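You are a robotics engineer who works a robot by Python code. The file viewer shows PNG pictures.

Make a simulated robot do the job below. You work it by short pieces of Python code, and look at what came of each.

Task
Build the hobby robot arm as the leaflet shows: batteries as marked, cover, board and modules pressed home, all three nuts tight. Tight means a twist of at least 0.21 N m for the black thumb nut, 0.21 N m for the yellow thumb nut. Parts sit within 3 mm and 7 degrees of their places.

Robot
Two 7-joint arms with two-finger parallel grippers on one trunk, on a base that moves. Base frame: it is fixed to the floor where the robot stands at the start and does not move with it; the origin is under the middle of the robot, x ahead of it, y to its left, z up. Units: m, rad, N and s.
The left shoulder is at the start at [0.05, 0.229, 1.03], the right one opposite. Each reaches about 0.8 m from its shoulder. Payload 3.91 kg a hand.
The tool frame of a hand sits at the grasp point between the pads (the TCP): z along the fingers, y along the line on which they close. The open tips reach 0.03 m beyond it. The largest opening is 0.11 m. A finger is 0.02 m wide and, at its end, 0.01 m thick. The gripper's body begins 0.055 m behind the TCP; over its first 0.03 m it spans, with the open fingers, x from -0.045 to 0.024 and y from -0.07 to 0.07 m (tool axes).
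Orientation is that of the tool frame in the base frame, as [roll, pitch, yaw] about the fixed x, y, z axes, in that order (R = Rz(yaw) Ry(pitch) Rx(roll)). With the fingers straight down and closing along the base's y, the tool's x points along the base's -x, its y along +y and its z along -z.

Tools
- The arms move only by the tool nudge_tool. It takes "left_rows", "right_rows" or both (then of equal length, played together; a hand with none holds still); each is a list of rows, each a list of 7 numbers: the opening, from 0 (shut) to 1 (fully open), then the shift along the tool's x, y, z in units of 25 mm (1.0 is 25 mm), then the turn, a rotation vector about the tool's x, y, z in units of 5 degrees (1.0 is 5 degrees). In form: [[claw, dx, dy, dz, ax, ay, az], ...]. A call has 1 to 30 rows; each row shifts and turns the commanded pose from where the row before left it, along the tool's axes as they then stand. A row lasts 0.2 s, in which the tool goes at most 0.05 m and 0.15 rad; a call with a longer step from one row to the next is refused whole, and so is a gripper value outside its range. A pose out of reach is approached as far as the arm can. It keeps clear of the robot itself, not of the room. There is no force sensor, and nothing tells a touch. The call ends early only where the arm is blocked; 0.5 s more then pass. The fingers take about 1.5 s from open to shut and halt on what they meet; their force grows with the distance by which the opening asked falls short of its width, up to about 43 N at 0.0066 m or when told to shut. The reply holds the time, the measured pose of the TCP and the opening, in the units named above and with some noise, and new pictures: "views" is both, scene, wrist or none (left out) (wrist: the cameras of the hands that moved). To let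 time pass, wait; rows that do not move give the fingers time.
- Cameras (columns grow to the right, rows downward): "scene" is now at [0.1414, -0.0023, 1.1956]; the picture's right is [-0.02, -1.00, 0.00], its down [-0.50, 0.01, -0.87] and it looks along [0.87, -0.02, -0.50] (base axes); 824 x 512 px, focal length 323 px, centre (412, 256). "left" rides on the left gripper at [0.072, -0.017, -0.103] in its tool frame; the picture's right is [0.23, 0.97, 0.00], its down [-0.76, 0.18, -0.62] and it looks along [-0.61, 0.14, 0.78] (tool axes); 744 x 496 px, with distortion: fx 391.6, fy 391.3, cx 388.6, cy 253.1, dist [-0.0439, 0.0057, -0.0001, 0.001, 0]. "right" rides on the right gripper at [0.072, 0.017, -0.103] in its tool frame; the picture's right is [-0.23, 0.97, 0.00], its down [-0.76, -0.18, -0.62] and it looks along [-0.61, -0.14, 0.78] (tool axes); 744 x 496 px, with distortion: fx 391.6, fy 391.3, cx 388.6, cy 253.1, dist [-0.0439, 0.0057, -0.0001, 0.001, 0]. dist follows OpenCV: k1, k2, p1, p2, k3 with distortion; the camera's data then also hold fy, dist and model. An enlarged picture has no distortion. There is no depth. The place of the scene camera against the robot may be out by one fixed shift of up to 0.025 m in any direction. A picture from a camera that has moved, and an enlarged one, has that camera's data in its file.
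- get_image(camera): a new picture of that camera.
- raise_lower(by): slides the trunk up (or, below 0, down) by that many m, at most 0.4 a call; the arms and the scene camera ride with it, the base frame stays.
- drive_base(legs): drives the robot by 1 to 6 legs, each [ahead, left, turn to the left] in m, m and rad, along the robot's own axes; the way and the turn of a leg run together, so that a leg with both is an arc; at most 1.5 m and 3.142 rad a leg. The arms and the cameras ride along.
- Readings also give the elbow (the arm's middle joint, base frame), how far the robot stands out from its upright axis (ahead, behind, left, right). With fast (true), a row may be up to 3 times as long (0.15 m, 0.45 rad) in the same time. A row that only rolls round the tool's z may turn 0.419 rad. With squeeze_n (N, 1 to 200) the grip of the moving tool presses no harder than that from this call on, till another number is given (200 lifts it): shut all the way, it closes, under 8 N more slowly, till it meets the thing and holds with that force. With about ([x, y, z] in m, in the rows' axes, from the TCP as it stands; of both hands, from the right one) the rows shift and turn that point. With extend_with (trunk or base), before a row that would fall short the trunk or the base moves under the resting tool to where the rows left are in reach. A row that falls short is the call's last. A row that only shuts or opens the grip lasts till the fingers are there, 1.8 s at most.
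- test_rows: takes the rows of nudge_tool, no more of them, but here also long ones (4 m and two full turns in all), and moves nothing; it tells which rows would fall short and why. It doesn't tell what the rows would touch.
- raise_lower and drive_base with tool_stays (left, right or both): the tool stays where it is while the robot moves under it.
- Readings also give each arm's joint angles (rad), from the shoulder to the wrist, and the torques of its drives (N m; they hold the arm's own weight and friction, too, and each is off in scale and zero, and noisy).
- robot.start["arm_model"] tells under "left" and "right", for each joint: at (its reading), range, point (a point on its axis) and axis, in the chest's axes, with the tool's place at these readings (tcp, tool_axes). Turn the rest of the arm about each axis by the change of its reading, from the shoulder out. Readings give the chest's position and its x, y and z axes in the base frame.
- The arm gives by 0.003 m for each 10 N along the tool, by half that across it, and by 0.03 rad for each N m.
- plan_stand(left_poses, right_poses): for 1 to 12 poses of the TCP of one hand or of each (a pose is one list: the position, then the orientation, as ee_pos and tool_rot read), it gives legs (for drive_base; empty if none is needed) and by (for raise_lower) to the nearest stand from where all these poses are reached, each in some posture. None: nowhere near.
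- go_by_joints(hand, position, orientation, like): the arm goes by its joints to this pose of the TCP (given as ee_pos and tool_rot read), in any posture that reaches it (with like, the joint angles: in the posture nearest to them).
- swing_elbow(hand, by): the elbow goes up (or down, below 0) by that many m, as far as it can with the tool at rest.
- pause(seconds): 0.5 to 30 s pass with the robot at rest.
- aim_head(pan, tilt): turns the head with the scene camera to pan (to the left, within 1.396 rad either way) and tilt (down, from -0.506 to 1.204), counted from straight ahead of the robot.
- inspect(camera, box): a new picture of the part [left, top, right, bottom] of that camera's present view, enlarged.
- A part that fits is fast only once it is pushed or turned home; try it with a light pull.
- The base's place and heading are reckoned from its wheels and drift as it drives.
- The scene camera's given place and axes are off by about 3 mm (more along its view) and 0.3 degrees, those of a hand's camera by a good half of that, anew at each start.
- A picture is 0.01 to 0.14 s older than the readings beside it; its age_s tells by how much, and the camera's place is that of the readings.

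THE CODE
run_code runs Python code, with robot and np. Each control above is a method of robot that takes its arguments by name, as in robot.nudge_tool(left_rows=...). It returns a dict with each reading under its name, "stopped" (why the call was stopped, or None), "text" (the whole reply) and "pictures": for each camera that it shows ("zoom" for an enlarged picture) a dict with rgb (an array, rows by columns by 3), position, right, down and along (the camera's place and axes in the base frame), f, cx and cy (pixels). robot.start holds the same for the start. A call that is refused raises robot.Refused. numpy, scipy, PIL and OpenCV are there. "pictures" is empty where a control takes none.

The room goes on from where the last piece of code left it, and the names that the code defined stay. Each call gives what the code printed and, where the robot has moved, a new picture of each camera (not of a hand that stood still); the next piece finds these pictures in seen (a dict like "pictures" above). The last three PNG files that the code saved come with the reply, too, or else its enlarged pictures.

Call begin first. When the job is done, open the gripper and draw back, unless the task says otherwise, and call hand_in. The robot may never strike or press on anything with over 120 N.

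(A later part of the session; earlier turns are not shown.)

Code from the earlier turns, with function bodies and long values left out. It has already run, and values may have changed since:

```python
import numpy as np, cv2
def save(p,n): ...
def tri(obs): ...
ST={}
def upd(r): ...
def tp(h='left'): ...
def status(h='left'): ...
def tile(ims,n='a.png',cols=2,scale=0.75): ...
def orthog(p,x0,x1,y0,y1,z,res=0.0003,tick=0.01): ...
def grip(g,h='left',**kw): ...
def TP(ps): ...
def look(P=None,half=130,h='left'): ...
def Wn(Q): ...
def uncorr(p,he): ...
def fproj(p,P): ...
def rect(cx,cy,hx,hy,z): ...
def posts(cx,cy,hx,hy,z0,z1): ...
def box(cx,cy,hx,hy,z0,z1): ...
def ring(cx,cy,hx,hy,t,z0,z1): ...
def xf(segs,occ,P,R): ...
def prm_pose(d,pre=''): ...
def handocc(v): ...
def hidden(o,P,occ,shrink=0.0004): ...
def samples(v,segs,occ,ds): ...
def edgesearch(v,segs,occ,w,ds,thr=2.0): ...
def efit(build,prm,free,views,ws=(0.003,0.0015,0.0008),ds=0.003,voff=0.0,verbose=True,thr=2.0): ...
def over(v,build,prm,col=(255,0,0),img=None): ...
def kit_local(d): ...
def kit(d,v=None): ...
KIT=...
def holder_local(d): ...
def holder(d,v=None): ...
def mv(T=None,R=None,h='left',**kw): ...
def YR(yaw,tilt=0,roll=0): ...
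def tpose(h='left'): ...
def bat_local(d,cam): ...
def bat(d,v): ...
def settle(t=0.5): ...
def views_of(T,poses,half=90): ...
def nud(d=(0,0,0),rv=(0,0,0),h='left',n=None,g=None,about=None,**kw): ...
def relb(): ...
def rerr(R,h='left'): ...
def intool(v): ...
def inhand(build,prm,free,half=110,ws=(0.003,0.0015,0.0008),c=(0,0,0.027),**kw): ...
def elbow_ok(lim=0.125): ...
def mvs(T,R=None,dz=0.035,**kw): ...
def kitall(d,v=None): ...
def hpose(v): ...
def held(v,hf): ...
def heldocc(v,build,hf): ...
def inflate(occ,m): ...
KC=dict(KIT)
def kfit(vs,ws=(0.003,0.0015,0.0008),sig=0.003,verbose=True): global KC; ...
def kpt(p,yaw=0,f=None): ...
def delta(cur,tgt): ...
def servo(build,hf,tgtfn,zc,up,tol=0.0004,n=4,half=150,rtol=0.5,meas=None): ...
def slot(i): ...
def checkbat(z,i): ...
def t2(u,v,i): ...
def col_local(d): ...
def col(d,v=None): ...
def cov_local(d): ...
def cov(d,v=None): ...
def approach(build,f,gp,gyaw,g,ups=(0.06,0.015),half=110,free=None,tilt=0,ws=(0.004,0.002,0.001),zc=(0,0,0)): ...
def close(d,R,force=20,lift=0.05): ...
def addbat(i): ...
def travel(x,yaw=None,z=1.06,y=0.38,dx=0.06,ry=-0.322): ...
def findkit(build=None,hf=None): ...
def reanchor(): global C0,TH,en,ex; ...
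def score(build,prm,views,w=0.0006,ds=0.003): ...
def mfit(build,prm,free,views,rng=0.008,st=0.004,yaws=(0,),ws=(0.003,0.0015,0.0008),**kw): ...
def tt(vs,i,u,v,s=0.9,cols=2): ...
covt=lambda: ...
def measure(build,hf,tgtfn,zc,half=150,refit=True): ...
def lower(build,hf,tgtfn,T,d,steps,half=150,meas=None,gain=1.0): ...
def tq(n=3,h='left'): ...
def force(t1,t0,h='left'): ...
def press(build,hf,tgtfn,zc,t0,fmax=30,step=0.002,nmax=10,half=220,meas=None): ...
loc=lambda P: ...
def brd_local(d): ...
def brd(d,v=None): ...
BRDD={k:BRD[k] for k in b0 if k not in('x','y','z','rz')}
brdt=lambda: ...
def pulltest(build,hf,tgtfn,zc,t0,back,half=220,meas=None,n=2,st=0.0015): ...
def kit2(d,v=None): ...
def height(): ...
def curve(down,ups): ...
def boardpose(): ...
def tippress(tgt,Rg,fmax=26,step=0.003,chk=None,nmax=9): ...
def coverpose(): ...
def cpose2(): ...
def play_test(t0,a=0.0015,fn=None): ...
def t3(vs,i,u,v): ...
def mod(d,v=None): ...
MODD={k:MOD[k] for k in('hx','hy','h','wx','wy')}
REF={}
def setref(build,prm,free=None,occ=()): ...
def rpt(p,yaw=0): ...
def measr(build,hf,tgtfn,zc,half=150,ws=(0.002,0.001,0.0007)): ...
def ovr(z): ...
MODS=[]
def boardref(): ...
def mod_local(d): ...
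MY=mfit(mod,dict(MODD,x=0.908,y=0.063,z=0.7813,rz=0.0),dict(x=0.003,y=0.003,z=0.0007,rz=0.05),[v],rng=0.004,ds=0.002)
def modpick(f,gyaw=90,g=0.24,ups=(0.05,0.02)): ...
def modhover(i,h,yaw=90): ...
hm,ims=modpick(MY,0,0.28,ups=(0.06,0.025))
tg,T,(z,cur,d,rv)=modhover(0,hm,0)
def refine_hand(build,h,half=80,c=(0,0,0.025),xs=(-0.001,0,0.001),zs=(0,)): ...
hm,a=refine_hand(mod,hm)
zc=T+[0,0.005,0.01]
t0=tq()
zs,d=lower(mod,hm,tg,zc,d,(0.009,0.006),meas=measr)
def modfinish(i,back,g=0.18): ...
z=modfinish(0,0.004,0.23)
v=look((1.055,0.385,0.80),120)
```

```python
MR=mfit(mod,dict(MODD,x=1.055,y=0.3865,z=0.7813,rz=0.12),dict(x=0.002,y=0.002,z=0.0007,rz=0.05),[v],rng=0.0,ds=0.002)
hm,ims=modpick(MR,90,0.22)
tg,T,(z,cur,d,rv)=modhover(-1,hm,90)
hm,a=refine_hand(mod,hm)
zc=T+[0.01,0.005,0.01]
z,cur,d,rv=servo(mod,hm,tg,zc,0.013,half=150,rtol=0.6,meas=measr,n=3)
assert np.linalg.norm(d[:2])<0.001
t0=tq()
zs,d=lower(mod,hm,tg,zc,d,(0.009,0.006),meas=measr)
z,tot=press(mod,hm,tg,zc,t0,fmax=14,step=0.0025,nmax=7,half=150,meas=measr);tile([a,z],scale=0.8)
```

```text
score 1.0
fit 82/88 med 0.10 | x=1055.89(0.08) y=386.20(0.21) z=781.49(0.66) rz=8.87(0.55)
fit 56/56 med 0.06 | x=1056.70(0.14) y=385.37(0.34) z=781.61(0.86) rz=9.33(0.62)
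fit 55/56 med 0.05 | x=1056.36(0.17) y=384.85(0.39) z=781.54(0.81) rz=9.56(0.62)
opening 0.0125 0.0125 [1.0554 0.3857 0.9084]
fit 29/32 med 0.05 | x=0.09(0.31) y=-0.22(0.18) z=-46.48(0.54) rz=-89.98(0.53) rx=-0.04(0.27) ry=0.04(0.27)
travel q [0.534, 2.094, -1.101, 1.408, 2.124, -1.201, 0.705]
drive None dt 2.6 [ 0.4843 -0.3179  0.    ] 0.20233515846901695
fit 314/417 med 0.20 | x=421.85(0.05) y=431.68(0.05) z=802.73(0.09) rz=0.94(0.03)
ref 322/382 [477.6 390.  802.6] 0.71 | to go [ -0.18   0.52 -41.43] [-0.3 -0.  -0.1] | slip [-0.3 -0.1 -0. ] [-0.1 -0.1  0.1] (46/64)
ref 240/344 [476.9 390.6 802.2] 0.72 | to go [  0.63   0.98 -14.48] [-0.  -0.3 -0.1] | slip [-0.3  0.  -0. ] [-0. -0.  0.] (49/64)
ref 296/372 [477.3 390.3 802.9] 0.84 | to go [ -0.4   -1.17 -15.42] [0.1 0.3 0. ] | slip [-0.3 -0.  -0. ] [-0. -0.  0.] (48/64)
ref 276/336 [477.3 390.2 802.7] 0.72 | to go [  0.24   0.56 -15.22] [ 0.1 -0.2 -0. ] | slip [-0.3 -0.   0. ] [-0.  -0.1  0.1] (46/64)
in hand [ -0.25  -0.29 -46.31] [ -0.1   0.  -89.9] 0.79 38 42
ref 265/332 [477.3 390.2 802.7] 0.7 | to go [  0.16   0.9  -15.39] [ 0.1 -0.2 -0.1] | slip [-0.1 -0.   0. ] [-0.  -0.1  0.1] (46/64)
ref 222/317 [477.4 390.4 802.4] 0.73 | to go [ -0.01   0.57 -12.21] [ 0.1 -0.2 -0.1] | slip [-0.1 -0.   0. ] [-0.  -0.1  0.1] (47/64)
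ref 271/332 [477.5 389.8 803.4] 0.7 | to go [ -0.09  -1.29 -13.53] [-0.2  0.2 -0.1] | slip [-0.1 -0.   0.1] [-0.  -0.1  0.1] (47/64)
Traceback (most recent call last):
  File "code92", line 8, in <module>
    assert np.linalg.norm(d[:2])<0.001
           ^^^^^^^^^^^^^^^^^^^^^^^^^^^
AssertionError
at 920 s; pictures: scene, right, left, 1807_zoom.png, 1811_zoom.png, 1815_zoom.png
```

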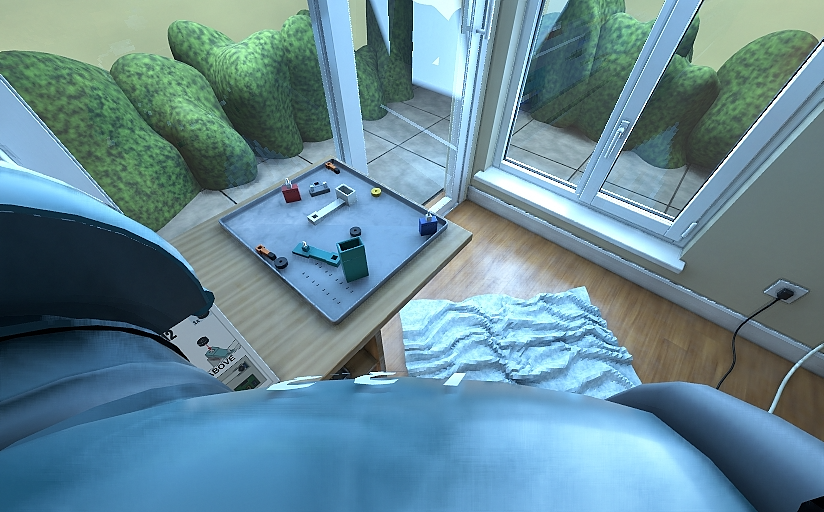

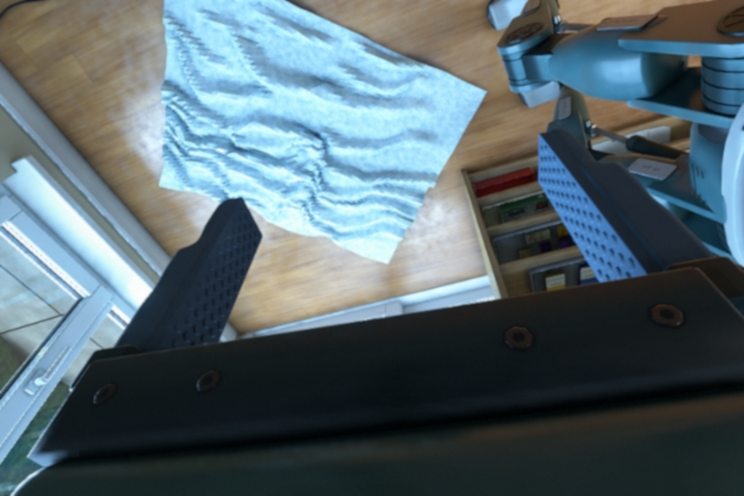

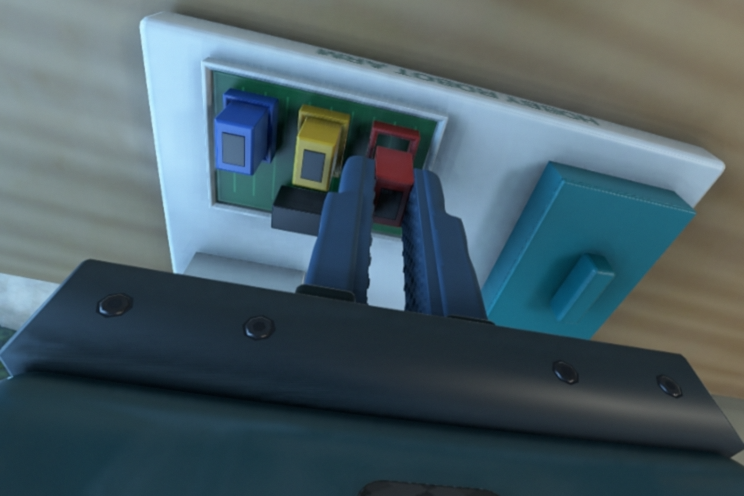

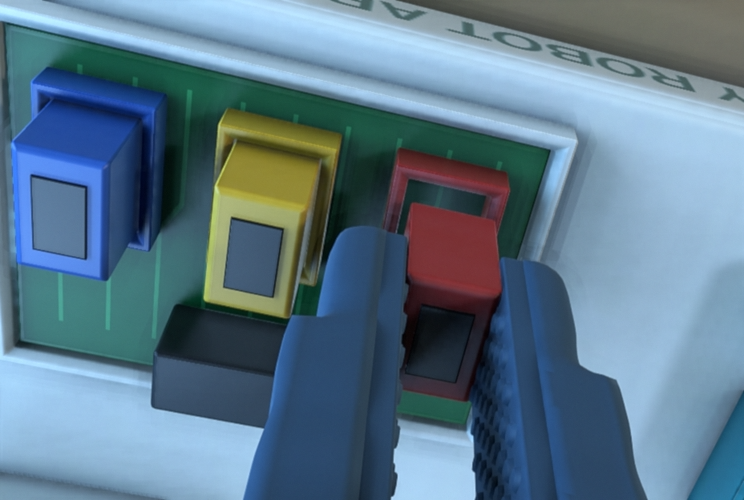

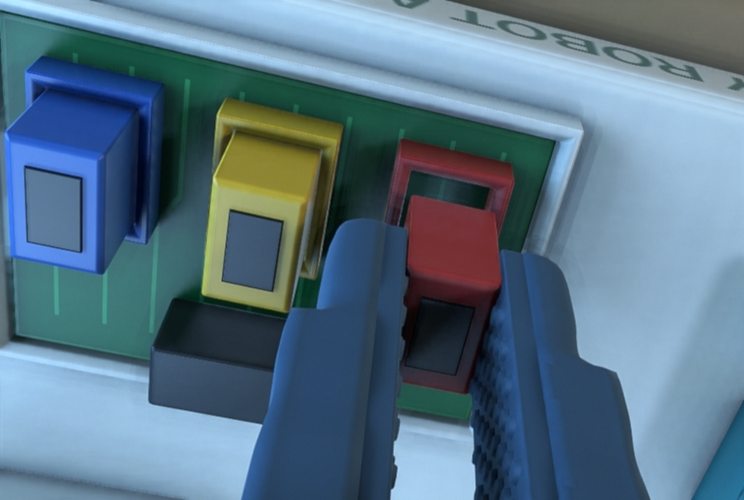

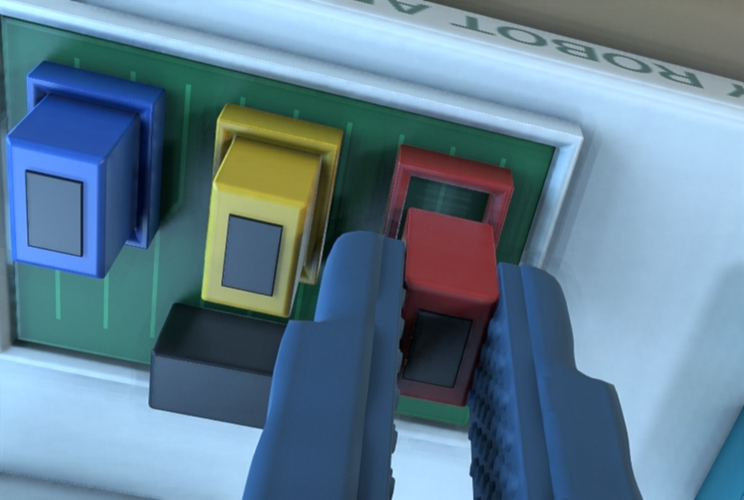

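```python
def servo(build,hf,tgtfn,zc,up,tol=0.0005,n=4,half=150,rtol=0.5,meas=None):
    for i in range(n):
        z,cur,d,rv=(meas or measure)(build,hf,tgtfn,zc,half)
        d=d+[0,0,up];e=d.copy()
        if np.linalg.norm(d[:2])<tol and abs(d[2])<0.002 and np.linalg.norm(rv)<rtol: break
        if i==n-1: break
        r=np.where(abs(rv)>0.35,rv,0)
        if np.linalg.norm(d[:2])<0.0016:
            nud((0,0,0.003));e=e*[0.7,0.7,1]-[0,0,0.003]
        nud(e,r,about=cur[0]+tp()-z['pose'][0]);settle();elbow_ok()
    return z,cur,d-[0,0,up],rv
z,cur,d,rv=servo(mod,hm,tg,zc,0.013,half=150,rtol=0.6,meas=measr,n=3)
t0=tq()
zs,d=lower(mod,hm,tg,zc,d,(0.009,0.006),meas=measr,gain=0.6)
z,tot=press(mod,hm,tg,zc,t0,fmax=14,step=0.0025,nmax=7,half=150,meas=measr);save(z,'a.png')
```

```text
ref 271/332 [477.5 389.8 803.5] 0.68 | to go [ -0.09  -1.32 -13.47] [-0.2  0.2 -0.1] | slip [-0.1 -0.   0.1] [-0.  -0.1  0.1] (47/64)
ref 250/329 [477.4 389.8 802.7] 0.68 | to go [ -0.03  -1.2  -13.42] [-0.2  0.2 -0.1] | slip [-0.1 -0.   0. ] [-0.  -0.1  0.1] (47/64)
ref 237/306 [476.7 389.9 802.5] 0.73 | to go [ -0.23  -0.57 -12.32] [-0.3  0.2 -0.2] | slip [-0.  -0.   0.1] [-0.  -0.1  0.1] (46/64)
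ref 217/283 [476.9 390.  803.3] 0.74 | to go [-0.51  0.56 -8.59] [-0.3  0.3 -0.1] | slip [ 0. -0.  0.] [ 0.  -0.1  0.1] (47/64)
ref 247/315 [477.3 390.3 802.7] 0.8 | to go [-0.37  0.96 -7.48] [-0.2  0.5 -0.1] | slip [ 0.1 -0.  -0. ] [ 0.1 -0.1  0.1] (47/64)
pushed 2.5 F [ 2.7 -1.2  5.1] None ref 200/273 [477.2 390.3 802.8] 0.73 | to go [-0.36  2.18 -6.04] [-0.2  0.5 -0.1] | slip [-0.1 -0.1  0. ] [-0.  -0.1  0.1] (36/54)
pushed 5.0 F [ 2.6 -1.5  6.5] None ref 250/325 [477.3 390.1 803.5] 0.72 | to go [-0.37  1.02 -5.2 ] [-0.3  0.5 -0.1] | slip [-0.  -0.1  0. ] [-0.  -0.1  0.1] (37/54)
pushed 7.5 F [ 3.2 -1.5  6.4] None ref 225/297 [477.7 390.4 803.1] 0.67 | to go [-0.43  0.85 -1.63] [-0.3  0.4 -0.2] | slip [-0.  0. -0.] [-0. -0.  0.] (32/44)
pushed 10.0 F [ 2.7 -2.9  9.7] None ref 199/296 [477.  390.4 803. ] 0.71 | to go [-0.34  2.09 -1.02] [-0.2  0.4 -0.2] | slip [ 0.  0. -0.] [-0. -0.  0.] (33/44)
pushed 12.5 F [ 2.8 -4.  14.8] None ref 196/280 [477.1 390.4 803.1] 0.78 | to go [-0.39  2.03 -0.73] [-0.2  0.6 -0.2] | slip [ 0.  0. -0.] [-0. -0.  0.] (31/42)
at 935 s; pictures: scene, left, a.png
```

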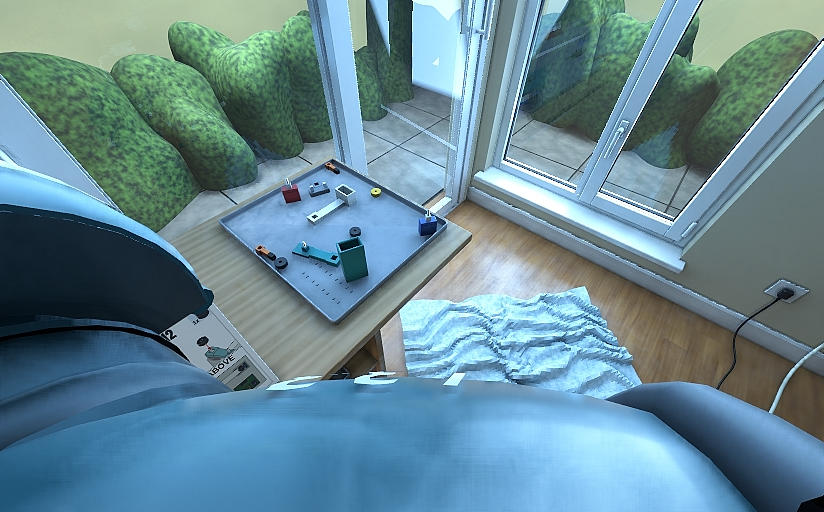

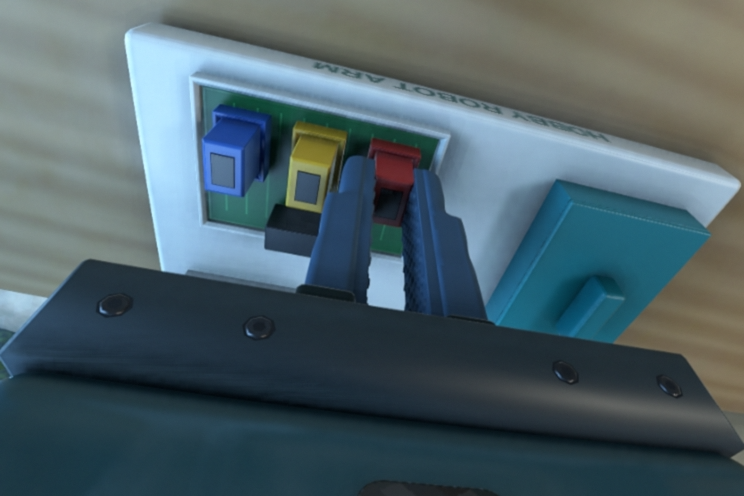

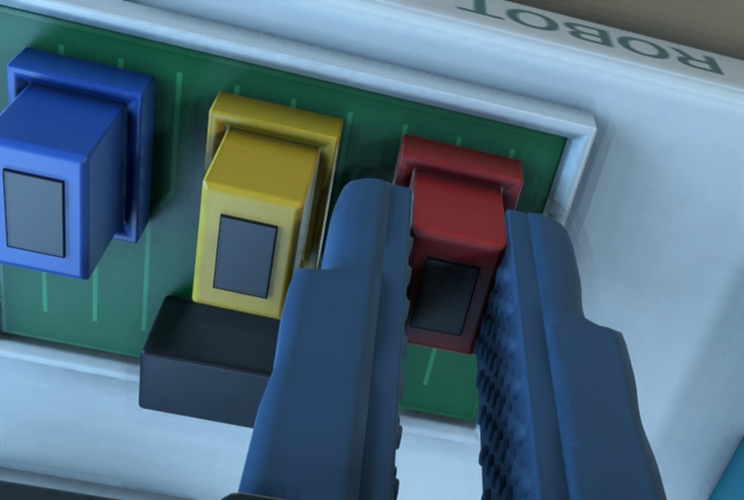

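```python
z=modfinish(-1,0.004,0.18)
travel(0.60,yaw=90)
mvs((0.78,0.30,1.05),YR(70))
T=(0.831,0.112,0.84)
cv=views_of(T,[((0.83,0.11,1.03),YR(65,5)),((0.85,0.12,1.03),YR(130,10)),((0.81,0.11,1.02),YR(-25,8))],half=130);status()
tile(cv+[z],scale=0.8)
```

```text
ref 309/419 [476.9 390.8 803.5] 0.65
3.0 [ 0.1 -0.4  2.1] 865.2 | 6.0 [ 0.  -1.   5.5] 864.8 | 9.0 [ 0.4 -2.2 11.4] 864.7 | 12.0 [ 0.8 -3.5 17.5] 864.6 | 
ref 341/450 [476.8 389.7 802.8] 0.78
module 1 [-0.1698 -0.0194 -0.5217] 64 71
module 0 [-0.0584 -0.1135 -0.2543] 69 82
module -1 [ 0.1529 -0.1158 -0.1845] 73 82
fit 299/348 med 0.14 | x=421.77(0.05) y=431.84(0.06) z=802.38(0.11) rz=0.80(0.03)
robot at [ 0.4873 -0.3159  0.    ] 0.2037443644569632
travel q [0.506, 2.142, -1.096, 1.515, 2.147, -1.154, 0.749]
drive None dt 1.7 [ 0.598  -0.3288  0.    ] 0.2077443644569632
left T [0.8102 0.1105 1.0197] yaw 335.09 z [ 0.1294 -0.055  -0.9901] open 0.0882 q [0.305, 1.991, -0.607, 2.307, 1.723, -0.969, -0.133] clear (array([0.272, 0.232, 0.23 ]), array([0.523, 0.184, 1.34 ])) chest 1.2244
at 972 s; pictures: scene, right, left, a.png
```

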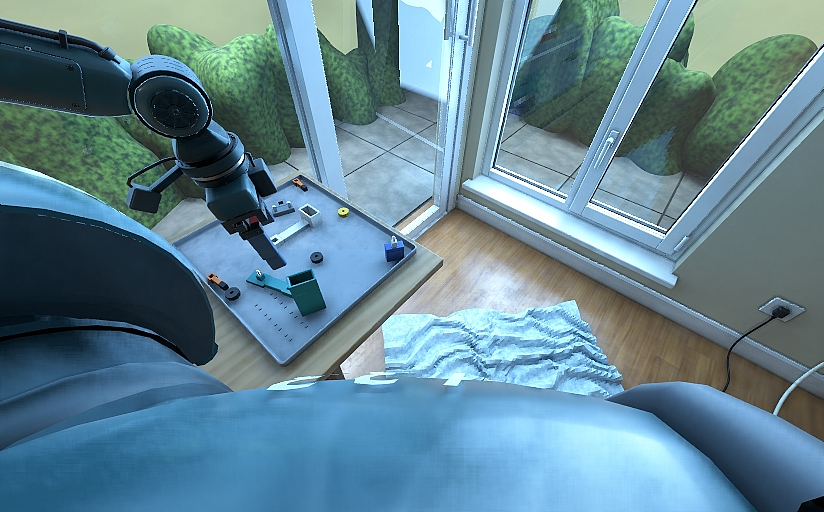

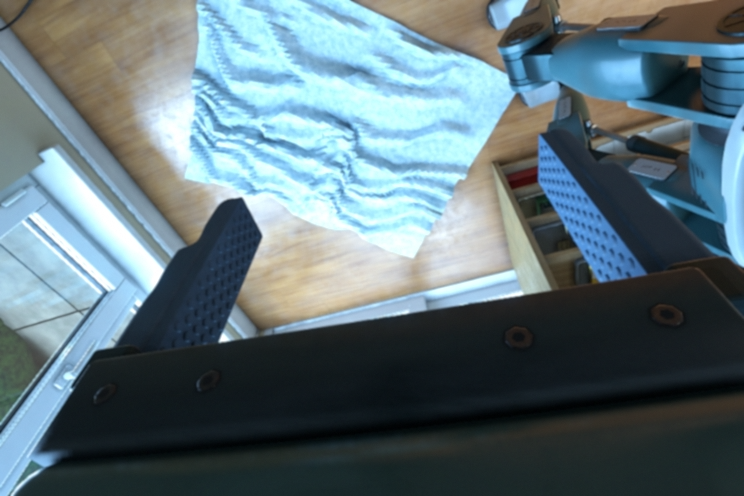

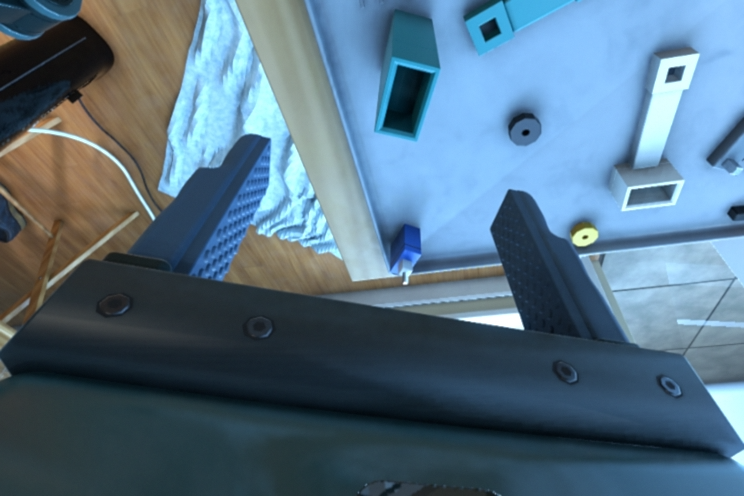

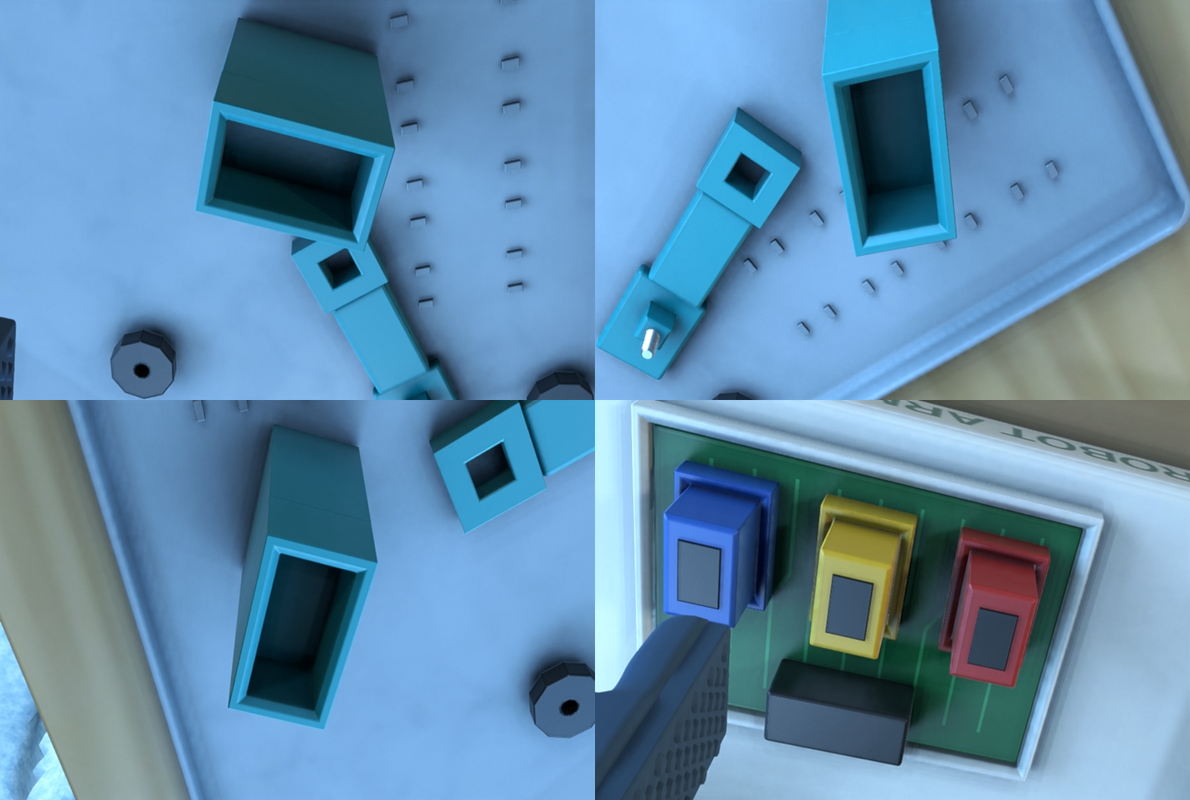

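```python
def t8(vs,i,u,v): return tt(vs,i,u,v,0.8,2)
cs=[tri([t8(cv,0,215,101),t8(cv,1,938,49),t8(cv,2,228,707)]),tri([t8(cv,0,197,210),t8(cv,1,822,73),t8(cv,2,324,729)]),tri([t8(cv,0,362,252),t8(cv,1,857,256),t8(cv,2,377,562)]),tri([t8(cv,0,394,148),t8(cv,1,956,238),t8(cv,2,267,536)])]
for c in cs: print(c)
cc=np.mean([c[0] for c in cs],0);e1=cs[0][0]-cs[3][0]+cs[1][0]-cs[2][0];yaw=np.arctan2(e1[1],e1[0]);print(cc,np.degrees(yaw),np.linalg.norm(e1)/2)
def col_local(d):
    segs=rect(0,0,d['hx'],d['hy'],d['h'])+rect(0,0,d['hx'],d['hy'],d['zb'])+posts(0,0,d['hx'],d['hy'],d['zb'],d['h'])+rect(0,0,d['hx']-d['t'],d['hy']-d['t'],d['h']-d['c'])
    return segs,ring(0,0,d['hx'],d['hy'],d['t'],d['zb'],d['h']-d['c'])+ring(0,0,d['hx'],d['hy'],0.0015,d['zb'],d['h'])+d.get('extra',[])
c0=dict(x=cc[0],y=cc[1],z=0.782,rz=yaw,hx=0.024,hy=0.014,h=cc[2]-0.782,t=0.0035,c=0.0015,zb=0.002)
COL=efit(col,c0,dict(x=0.001,y=0.001,rz=0.02,hx=0.0005,hy=0.0005,h=0.001,t=0.0005,c=0.001,zb=0.002),cv,ws=(0.0015,0.001,0.0006),voff=0.0004)
tile([over(v,col,COL) for v in COL['_views']],cols=3,scale=0.6)
```

```text
(array([0.8484, 0.0891, 0.8828]), [0.0007, 0.0005, 0.0003])
(array([0.8606, 0.1148, 0.8823]), [0.0008, 0.0006, 0.0003])
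(array([0.8169, 0.135 , 0.8829]), [0.0004, 0.0003, 0.0002])
(array([0.8051, 0.1093, 0.8834]), [0.0004, 0.0003, 0.0002])
[0.8327 0.112  0.8828] -24.90349142334737 0.04796952522459485
fit 460/480 med 0.05 | x=832.72(0.24) y=112.08(0.24) rz=-25.07(0.11) hx=24.12(0.07) hy=14.25(0.05) h=100.74(0.52) t=4.14(0.06) c=1.87(0.24) zb=4.78(0.83)
at 972 s; pictures: a.png
```

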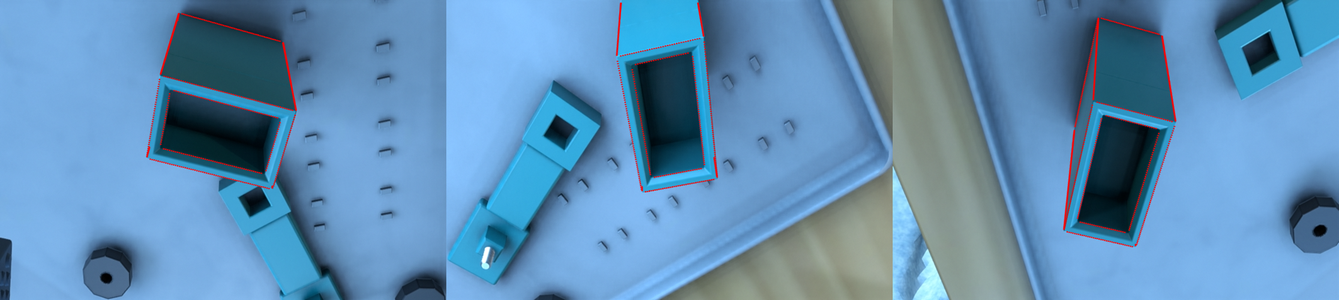

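```python
COLD={k:COL[k] for k in('hx','hy','h','t','c','zb')}
mvs((0.8327,0.112,1.02),YR(65))
f,d,R,ims=approach(col,COL,(0,0,0.102),90,0.58,ups=(0.07,0.035),half=150,ws=(0.002,0.001,0.0007),zc=(0,0,0.07))
close(d,R,force=30,lift=0.08)
hcol,v=inhand(col,dict(COLD,x=0,y=0,z=-0.102,rz=-np.pi/2),dict(x=0.001,y=0.0005,z=0.0007,rz=0.01,rx=0.01,ry=0.01),half=170,c=(0,0,0.03),ws=(0.0015,0.001,0.0007),ds=0.002);a=over(v,col,hcol)
assert ST['left_opening']>0.044
travel(0.50,yaw=90,y=0.42,z=1.06)
colt=lambda: kpt((KIT['sx'],KIT['sy'],-0.0007))
T=colt()[0];mvs((0.47,0.44,1.02),YR(90));findkit(col,hcol)
T=colt()[0];mvs(T+[0,0,0.102+0.075],YR(90.8));settle()
zc=T+[0,-0.01,0.04]
z,cur,d,rv=servo(col,hcol,colt,zc,0.052,half=170,rtol=0.5)
tile([a,over(z,kitall,KC,img=over(intool(z),col,z['held'],(255,255,0)))],scale=0.9);status()
```

```text
fit 151/163 med 0.05 | x=832.46(0.06) y=112.21(0.14) z=781.65(0.35) rz=-25.11(0.26)
fit 157/162 med 0.05 | x=833.57(0.06) y=112.17(0.14) z=781.29(0.30) rz=-24.97(0.28)
opening 0.0486 0.0486 [0.8325 0.112  0.9631]
fit 214/216 med 0.01 | x=0.70(0.11) y=-0.36(0.12) z=-101.65(0.24) rz=-89.67(0.23) rx=0.14(0.09) ry=-0.17(0.11)
travel q [0.499, 2.007, -1.025, 1.253, 2.107, -1.271, 0.649]
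drive None dt 1.6 [ 0.501  -0.3246  0.    ] 0.1997443644569632
fit 226/264 med 0.10 | x=424.26(0.06) y=433.62(0.07) z=803.30(0.14) rz=0.86(0.04)
kit 317/381 [425.6 433.  802.6] 0.81 | to go [ -0.39   0.07 -74.41] [-0.4 -0.  -0.4] | slip [-0.1 -0.1 -0.1] [-0.1 -0.1 -0.2] (231/254)
kit 331/383 [425.5 434.2 802.5] 0.81 | to go [  0.11   0.56 -52.04] [ 0.1 -0.   0. ] | slip [-0.1 -0.  -0. ] [-0.  -0.  -0.2] (235/254)
kit 332/383 [425.  434.2 802.2] 0.79 | to go [  0.57  -0.46 -52.08] [ 0.2 -0.1  0.1] | slip [-0.2 -0.1 -0. ] [-0.1 -0.  -0.2] (235/254)
kit 328/383 [425.9 433.7 802.9] 0.76 | to go [ -0.    -0.12 -51.99] [ 0.2 -0.   0.1] | slip [-0.1 -0.1 -0. ] [-0.  -0.  -0.2] (236/254)
left T [0.5094 0.4798 0.956 ] yaw 90.37 z [-0.0036 -0.006  -1.    ] open 0.0486 q [0.625, 1.74, -1.335, 0.846, 2.178, -1.178, 0.374] clear (array([0.195, 0.185, 0.274]), array([0.425, 0.213, 1.253])) chest 1.2234
at 1004 s; pictures: scene, right, left, a.png
```

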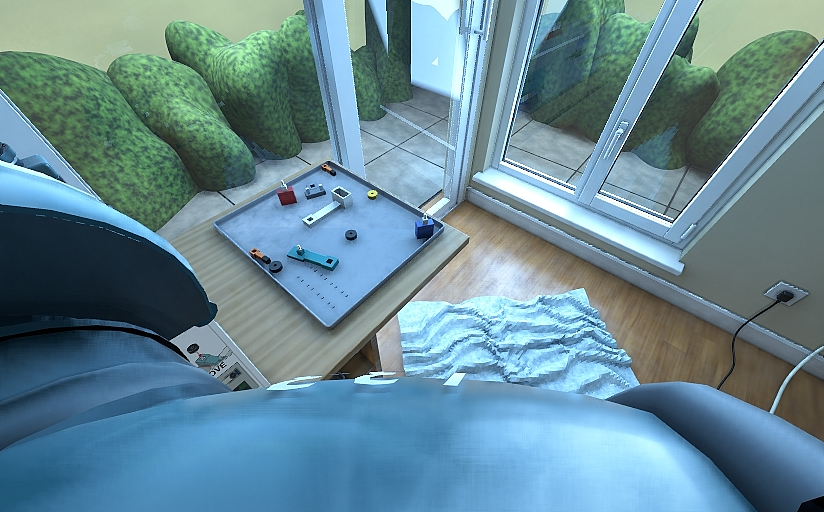

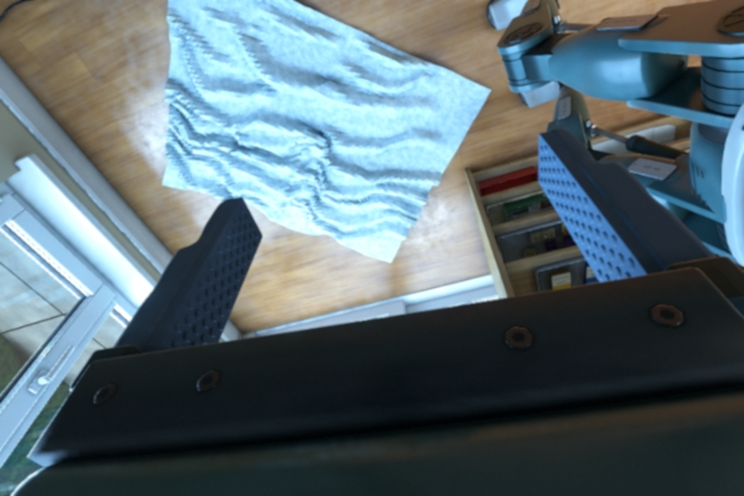

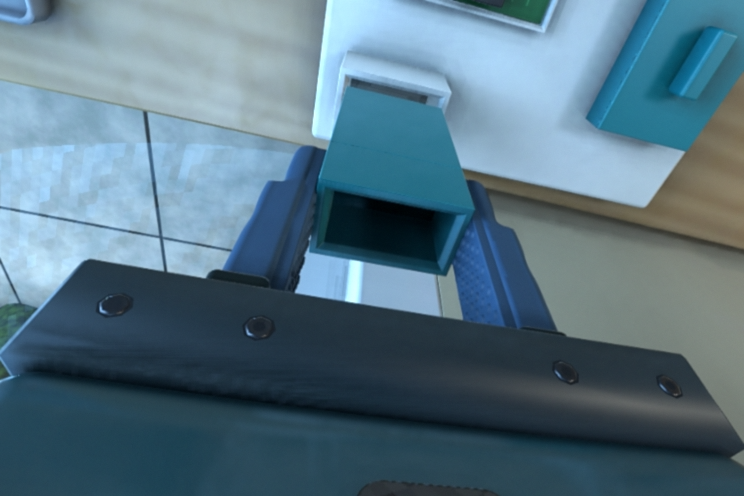

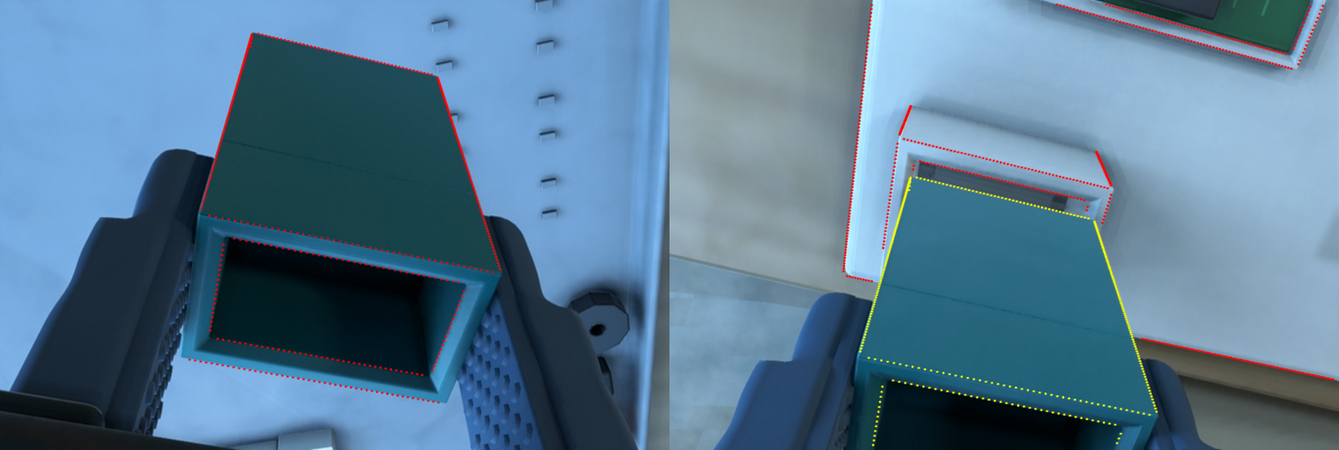

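```python
def insert(build,hf,tgtfn,zc,t0,fmax=18,step=0.005,fine=0.0025,nmax=24,half=150,meas=None,togo=None):
    tot=0;F=np.zeros(3);lat=np.zeros(2)
    for i in range(nmax):
        st=step if (F[2]<3 and togo is not None and togo>step+0.002) else fine
        nud((lat[0],lat[1],-st));tot+=st;F=force(tq(2),t0);print('pushed',round(tot*1000,1),'F',F.round(1),end=' ')
        z,cur,d,rv=(meas or measure)(build,hf,tgtfn,zc,half);togo=-d[2]
        lat=np.where(abs(F[:2])>3.0,np.sign(F[:2])*0.0005,0) if F[2]<12 else np.zeros(2)
        if F[2]>fmax: break
    return z,tot,F
t0=tq()
zs,d=lower(col,hcol,colt,zc,d,(0.046,0.041),half=170,gain=0.6)
z,tot,F=insert(col,hcol,colt,zc,t0,fmax=22,half=170,togo=0.04);save(z,'a.png');status()
```

```text
kit 335/383 [425.8 433.6 802.5] 0.8 | to go [ -0.12  -0.15 -46.04] [ 0.3 -0.   0.1] | slip [-0.2 -0.1 -0. ] [-0.  -0.1 -0.2] (235/254)
kit 298/343 [424.8 433.3 802.8] 0.86 | to go [ -0.45  -0.13 -40.65] [ 0.2 -0.1  0.1] | slip [-0.1 -0.1  0. ] [ 0.  -0.1 -0.1] (235/254)
pushed 5.0 F [ 0.  -0.4 -0. ] kit 292/339 [425.3 434.1 803.4] 0.79 | to go [  0.07  -0.05 -35.96] [ 0.3 -0.2  0.1] | slip [-0.1 -0.1  0.1] [ 0.  -0.1 -0.1] (223/254)
pushed 10.0 F [-0.6 -0.7 -0.1] kit 294/340 [425.8 433.3 802.6] 0.82 | to go [  0.05  -0.1  -31.48] [ 0.2  0.  -0. ] | slip [-0.3 -0.1  0. ] [-0.1 -0.  -0.1] (235/254)
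pushed 15.0 F [-0.3 -0.4 -0.7] kit 297/339 [426.  433.5 803.1] 0.82 | to go [  0.04  -0.06 -26.39] [0.1 0.  0. ] | slip [1.2 0.3 0.3] [0.9 0.2 0.3] (212/254)
pushed 20.0 F [-0.6 -0.3 -0.7] kit 292/331 [425.9 433.4 802.5] 0.84 | to go [  0.04  -0.05 -21.04] [0.1 0.  0. ] | slip [-0.  -0.1  0.2] [ 0.1 -0.  -0.1] (229/254)
pushed 25.0 F [ 0.5 -0.4  0.1] kit 288/329 [425.  433.1 803.6] 0.9 | to go [  0.01  -0.04 -16.88] [0.2 0.  0.1] | slip [1.3 0.5 0.3] [0.9 0.3 0.3] (209/256)
pushed 30.0 F [ 0.1 -0.6 -0.6] kit 281/320 [425.1 433.1 802.7] 0.88 | to go [  0.01  -0.03 -11.14] [0.1 0.  0. ] | slip [-0.4 -0.2  0. ] [-0.2 -0.1 -0.1] (186/256)
pushed 35.0 F [-1.5 -1.8  0.4] kit 267/303 [426.  433.8 802.3] 0.84 | to go [ 0.07  0.02 -5.84] [ 0.3 -0.  -0. ] | slip [-0.4 -0.2  0.1] [-0.2 -0.1 -0.1] (177/258)
pushed 37.5 F [ 0.1 -0.   0.6] kit 269/301 [425.  433.7 802.8] 0.88 | to go [ 0.02 -0.   -4.12] [0.1 0.1 0. ] | slip [-0.5 -0.2  0.1] [-0.2 -0.1 -0.1] (179/258)
pushed 40.0 F [-1.6  0.5  0.4] kit 265/296 [425.5 433.8 803.2] 0.87 | to go [ 0.08 -0.   -1.22] [-0.1 -0.  -0. ] | slip [-0.6 -0.3  0.2] [-0.2 -0.1 -0.1] (182/258)
pushed 42.5 F [-1.9 -1.   0.5] kit 263/294 [425.7 433.7 802.3] 0.88 | to go [ 0.12 -0.05  0.78] [ 0.1 -0.1 -0. ] | slip [-0.6 -0.2  0.2] [-0.2  0.  -0.1] (177/261)
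pushed 45.0 F [-2.  -2.2  4.5] kit 267/293 [425.6 433.7 802.3] 0.78 | to go [ 0.01 -0.07  1.24] [ 0.1  0.  -0. ] | slip [-0.5 -0.2  0.2] [-0.1  0.  -0. ] (173/261)
pushed 47.5 F [-2.1 -1.6  9.2] kit 267/292 [425.7 433.8 802.2] 0.8 | to go [-0.01 -0.17  1.13] [-0.1  0.1 -0.1] | slip [-0.4 -0.   0.2] [-0.1  0.1 -0. ] (179/261)
pushed 50.0 F [-0.9 -3.3 12.6] kit 268/294 [425.7 433.9 802.1] 0.87 | to go [-0.01 -0.14  1.23] [ 0.   0.1 -0.1] | slip [-0.4 -0.1  0.2] [-0.1  0.  -0.1] (173/261)
pushed 52.5 F [-0.7 -3.2 18.1] kit 265/293 [425.6 434.  802.1] 0.85 | to go [-0.02 -0.19  1.26] [-0.1  0.1 -0.1] | slip [-0.4 -0.   0.2] [-0.1  0.1 -0. ] (180/261)
pushed 55.0 F [ 0.3 -3.5 21. ] kit 263/293 [425.7 434.  802. ] 0.85 | to go [-0.03 -0.19  1.23] [-0.1  0.2 -0.1] | slip [-0.4 -0.1  0.2] [-0.1  0.1 -0. ] (180/261)
pushed 57.5 F [ 1.2 -4.6 26.6] kit 259/291 [426.1 433.4 802.8] 0.87 | to go [-0.12 -0.31  1.19] [-0.1  0.3 -0.1] | slip [-0.5 -0.   0.2] [-0.1  0.1 -0. ] (182/261)
left T [0.5093 0.4794 0.9021] yaw 90.66 z [ 0.0026  0.     -1.    ] open 0.0486 q [0.59, 1.614, -1.442, 0.728, 2.3, -1.082, 0.302] clear (array([0.165, 0.152, 0.272]), array([0.445, 0.215, 1.221])) chest 1.2224
at 1033 s; pictures: scene, left, a.png
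```

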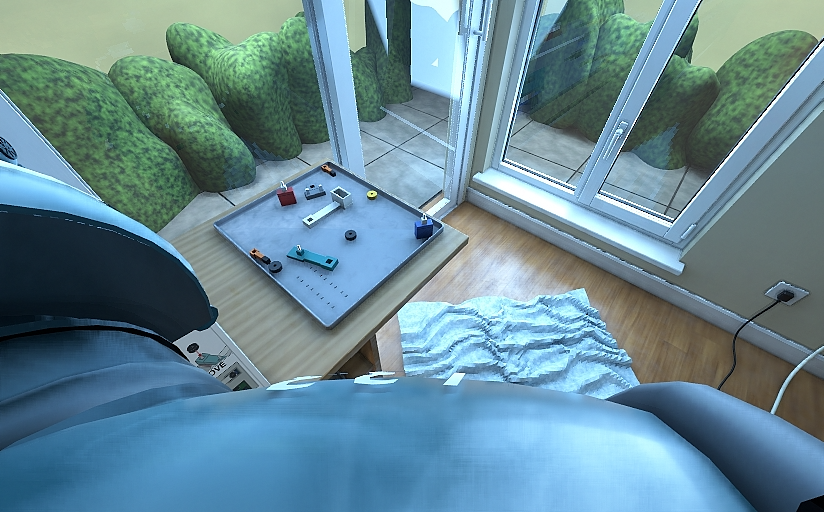

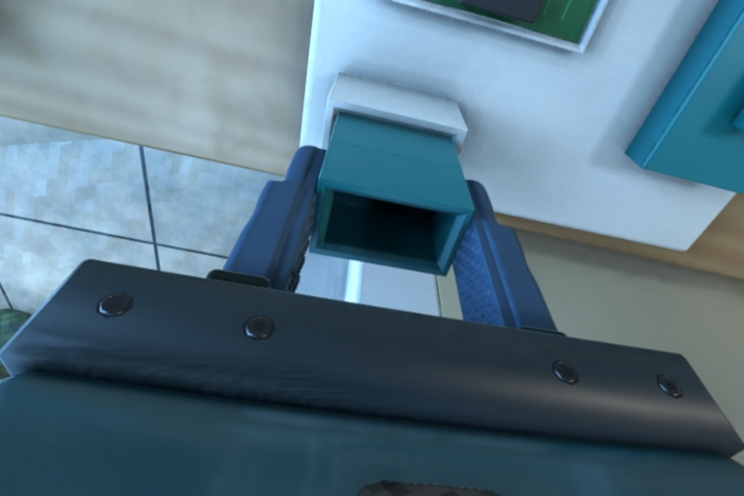

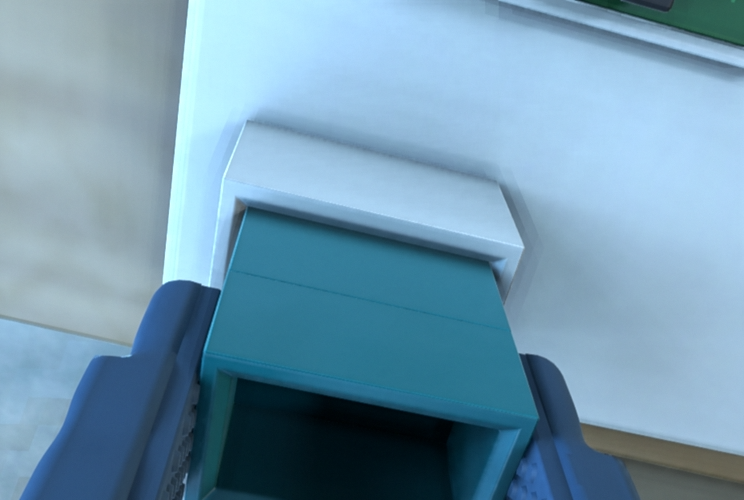

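```python
nud((0,0,0.012),n=2);grip(0.58);settle();nud((0,0,0.07),n=3);grip(0.7)
KC['extra'].append(box(KIT['sx'],KIT['sy'],0.025,0.015,0,0.1))
mvs((0.47,0.43,1.02),YR(90));v0=findkit();reanchor()
P,R=colt();f=efit(col,dict(COLD,x=P[0],y=P[1],z=P[2],rz=KC['rz']),dict(x=0.001,y=0.001,z=0.002,rz=0.01),[findkit()]);print((prm_pose(f)[0]-colt()[0])*1000)
travel(0.72,yaw=90,z=1.07)
mvs((0.92,0.25,1.05),YR(80))
T=(1.05,0.085,0.815)
sv=views_of(T,[((1.04,0.085,0.97),YR(45,5)),((1.06,0.09,0.97),YR(135,8)),((1.03,0.09,0.96),YR(-30,12))],half=90);status()
tile(sv,scale=0.9)
```

```text
fit 262/297 med 0.10 | x=425.77(0.05) y=433.69(0.07) z=803.07(0.14) rz=0.81(0.04)
robot at [ 0.5002 -0.3245  0.    ] 0.20085109564675752
fit 258/296 med 0.10 | x=424.46(0.05) y=433.78(0.07) z=803.19(0.14) rz=0.87(0.04)
fit 128/167 med 0.07 | x=508.12(0.07) y=479.04(0.26) z=802.24(0.51) rz=0.64(0.24)
[-0.3083 -0.7514 -0.2441]
travel q [0.494, 2.159, -1.073, 1.513, 2.159, -1.176, 0.749]
drive None dt 2.0 [ 0.7193 -0.3145  0.    ] 0.20585109564675752
left T [1.031  0.0901 0.9607] yaw 330.39 z [ 0.1788 -0.1034 -0.9784] open 0.0764 q [-0.707, 2.054, 0.223, 2.079, 1.67, -0.726, -0.024] clear (array([0.302, 0.322, 0.425]), array([0.775, 0.207, 1.324])) chest 1.2238
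at 1058 s; pictures: scene, right, left, a.png
```

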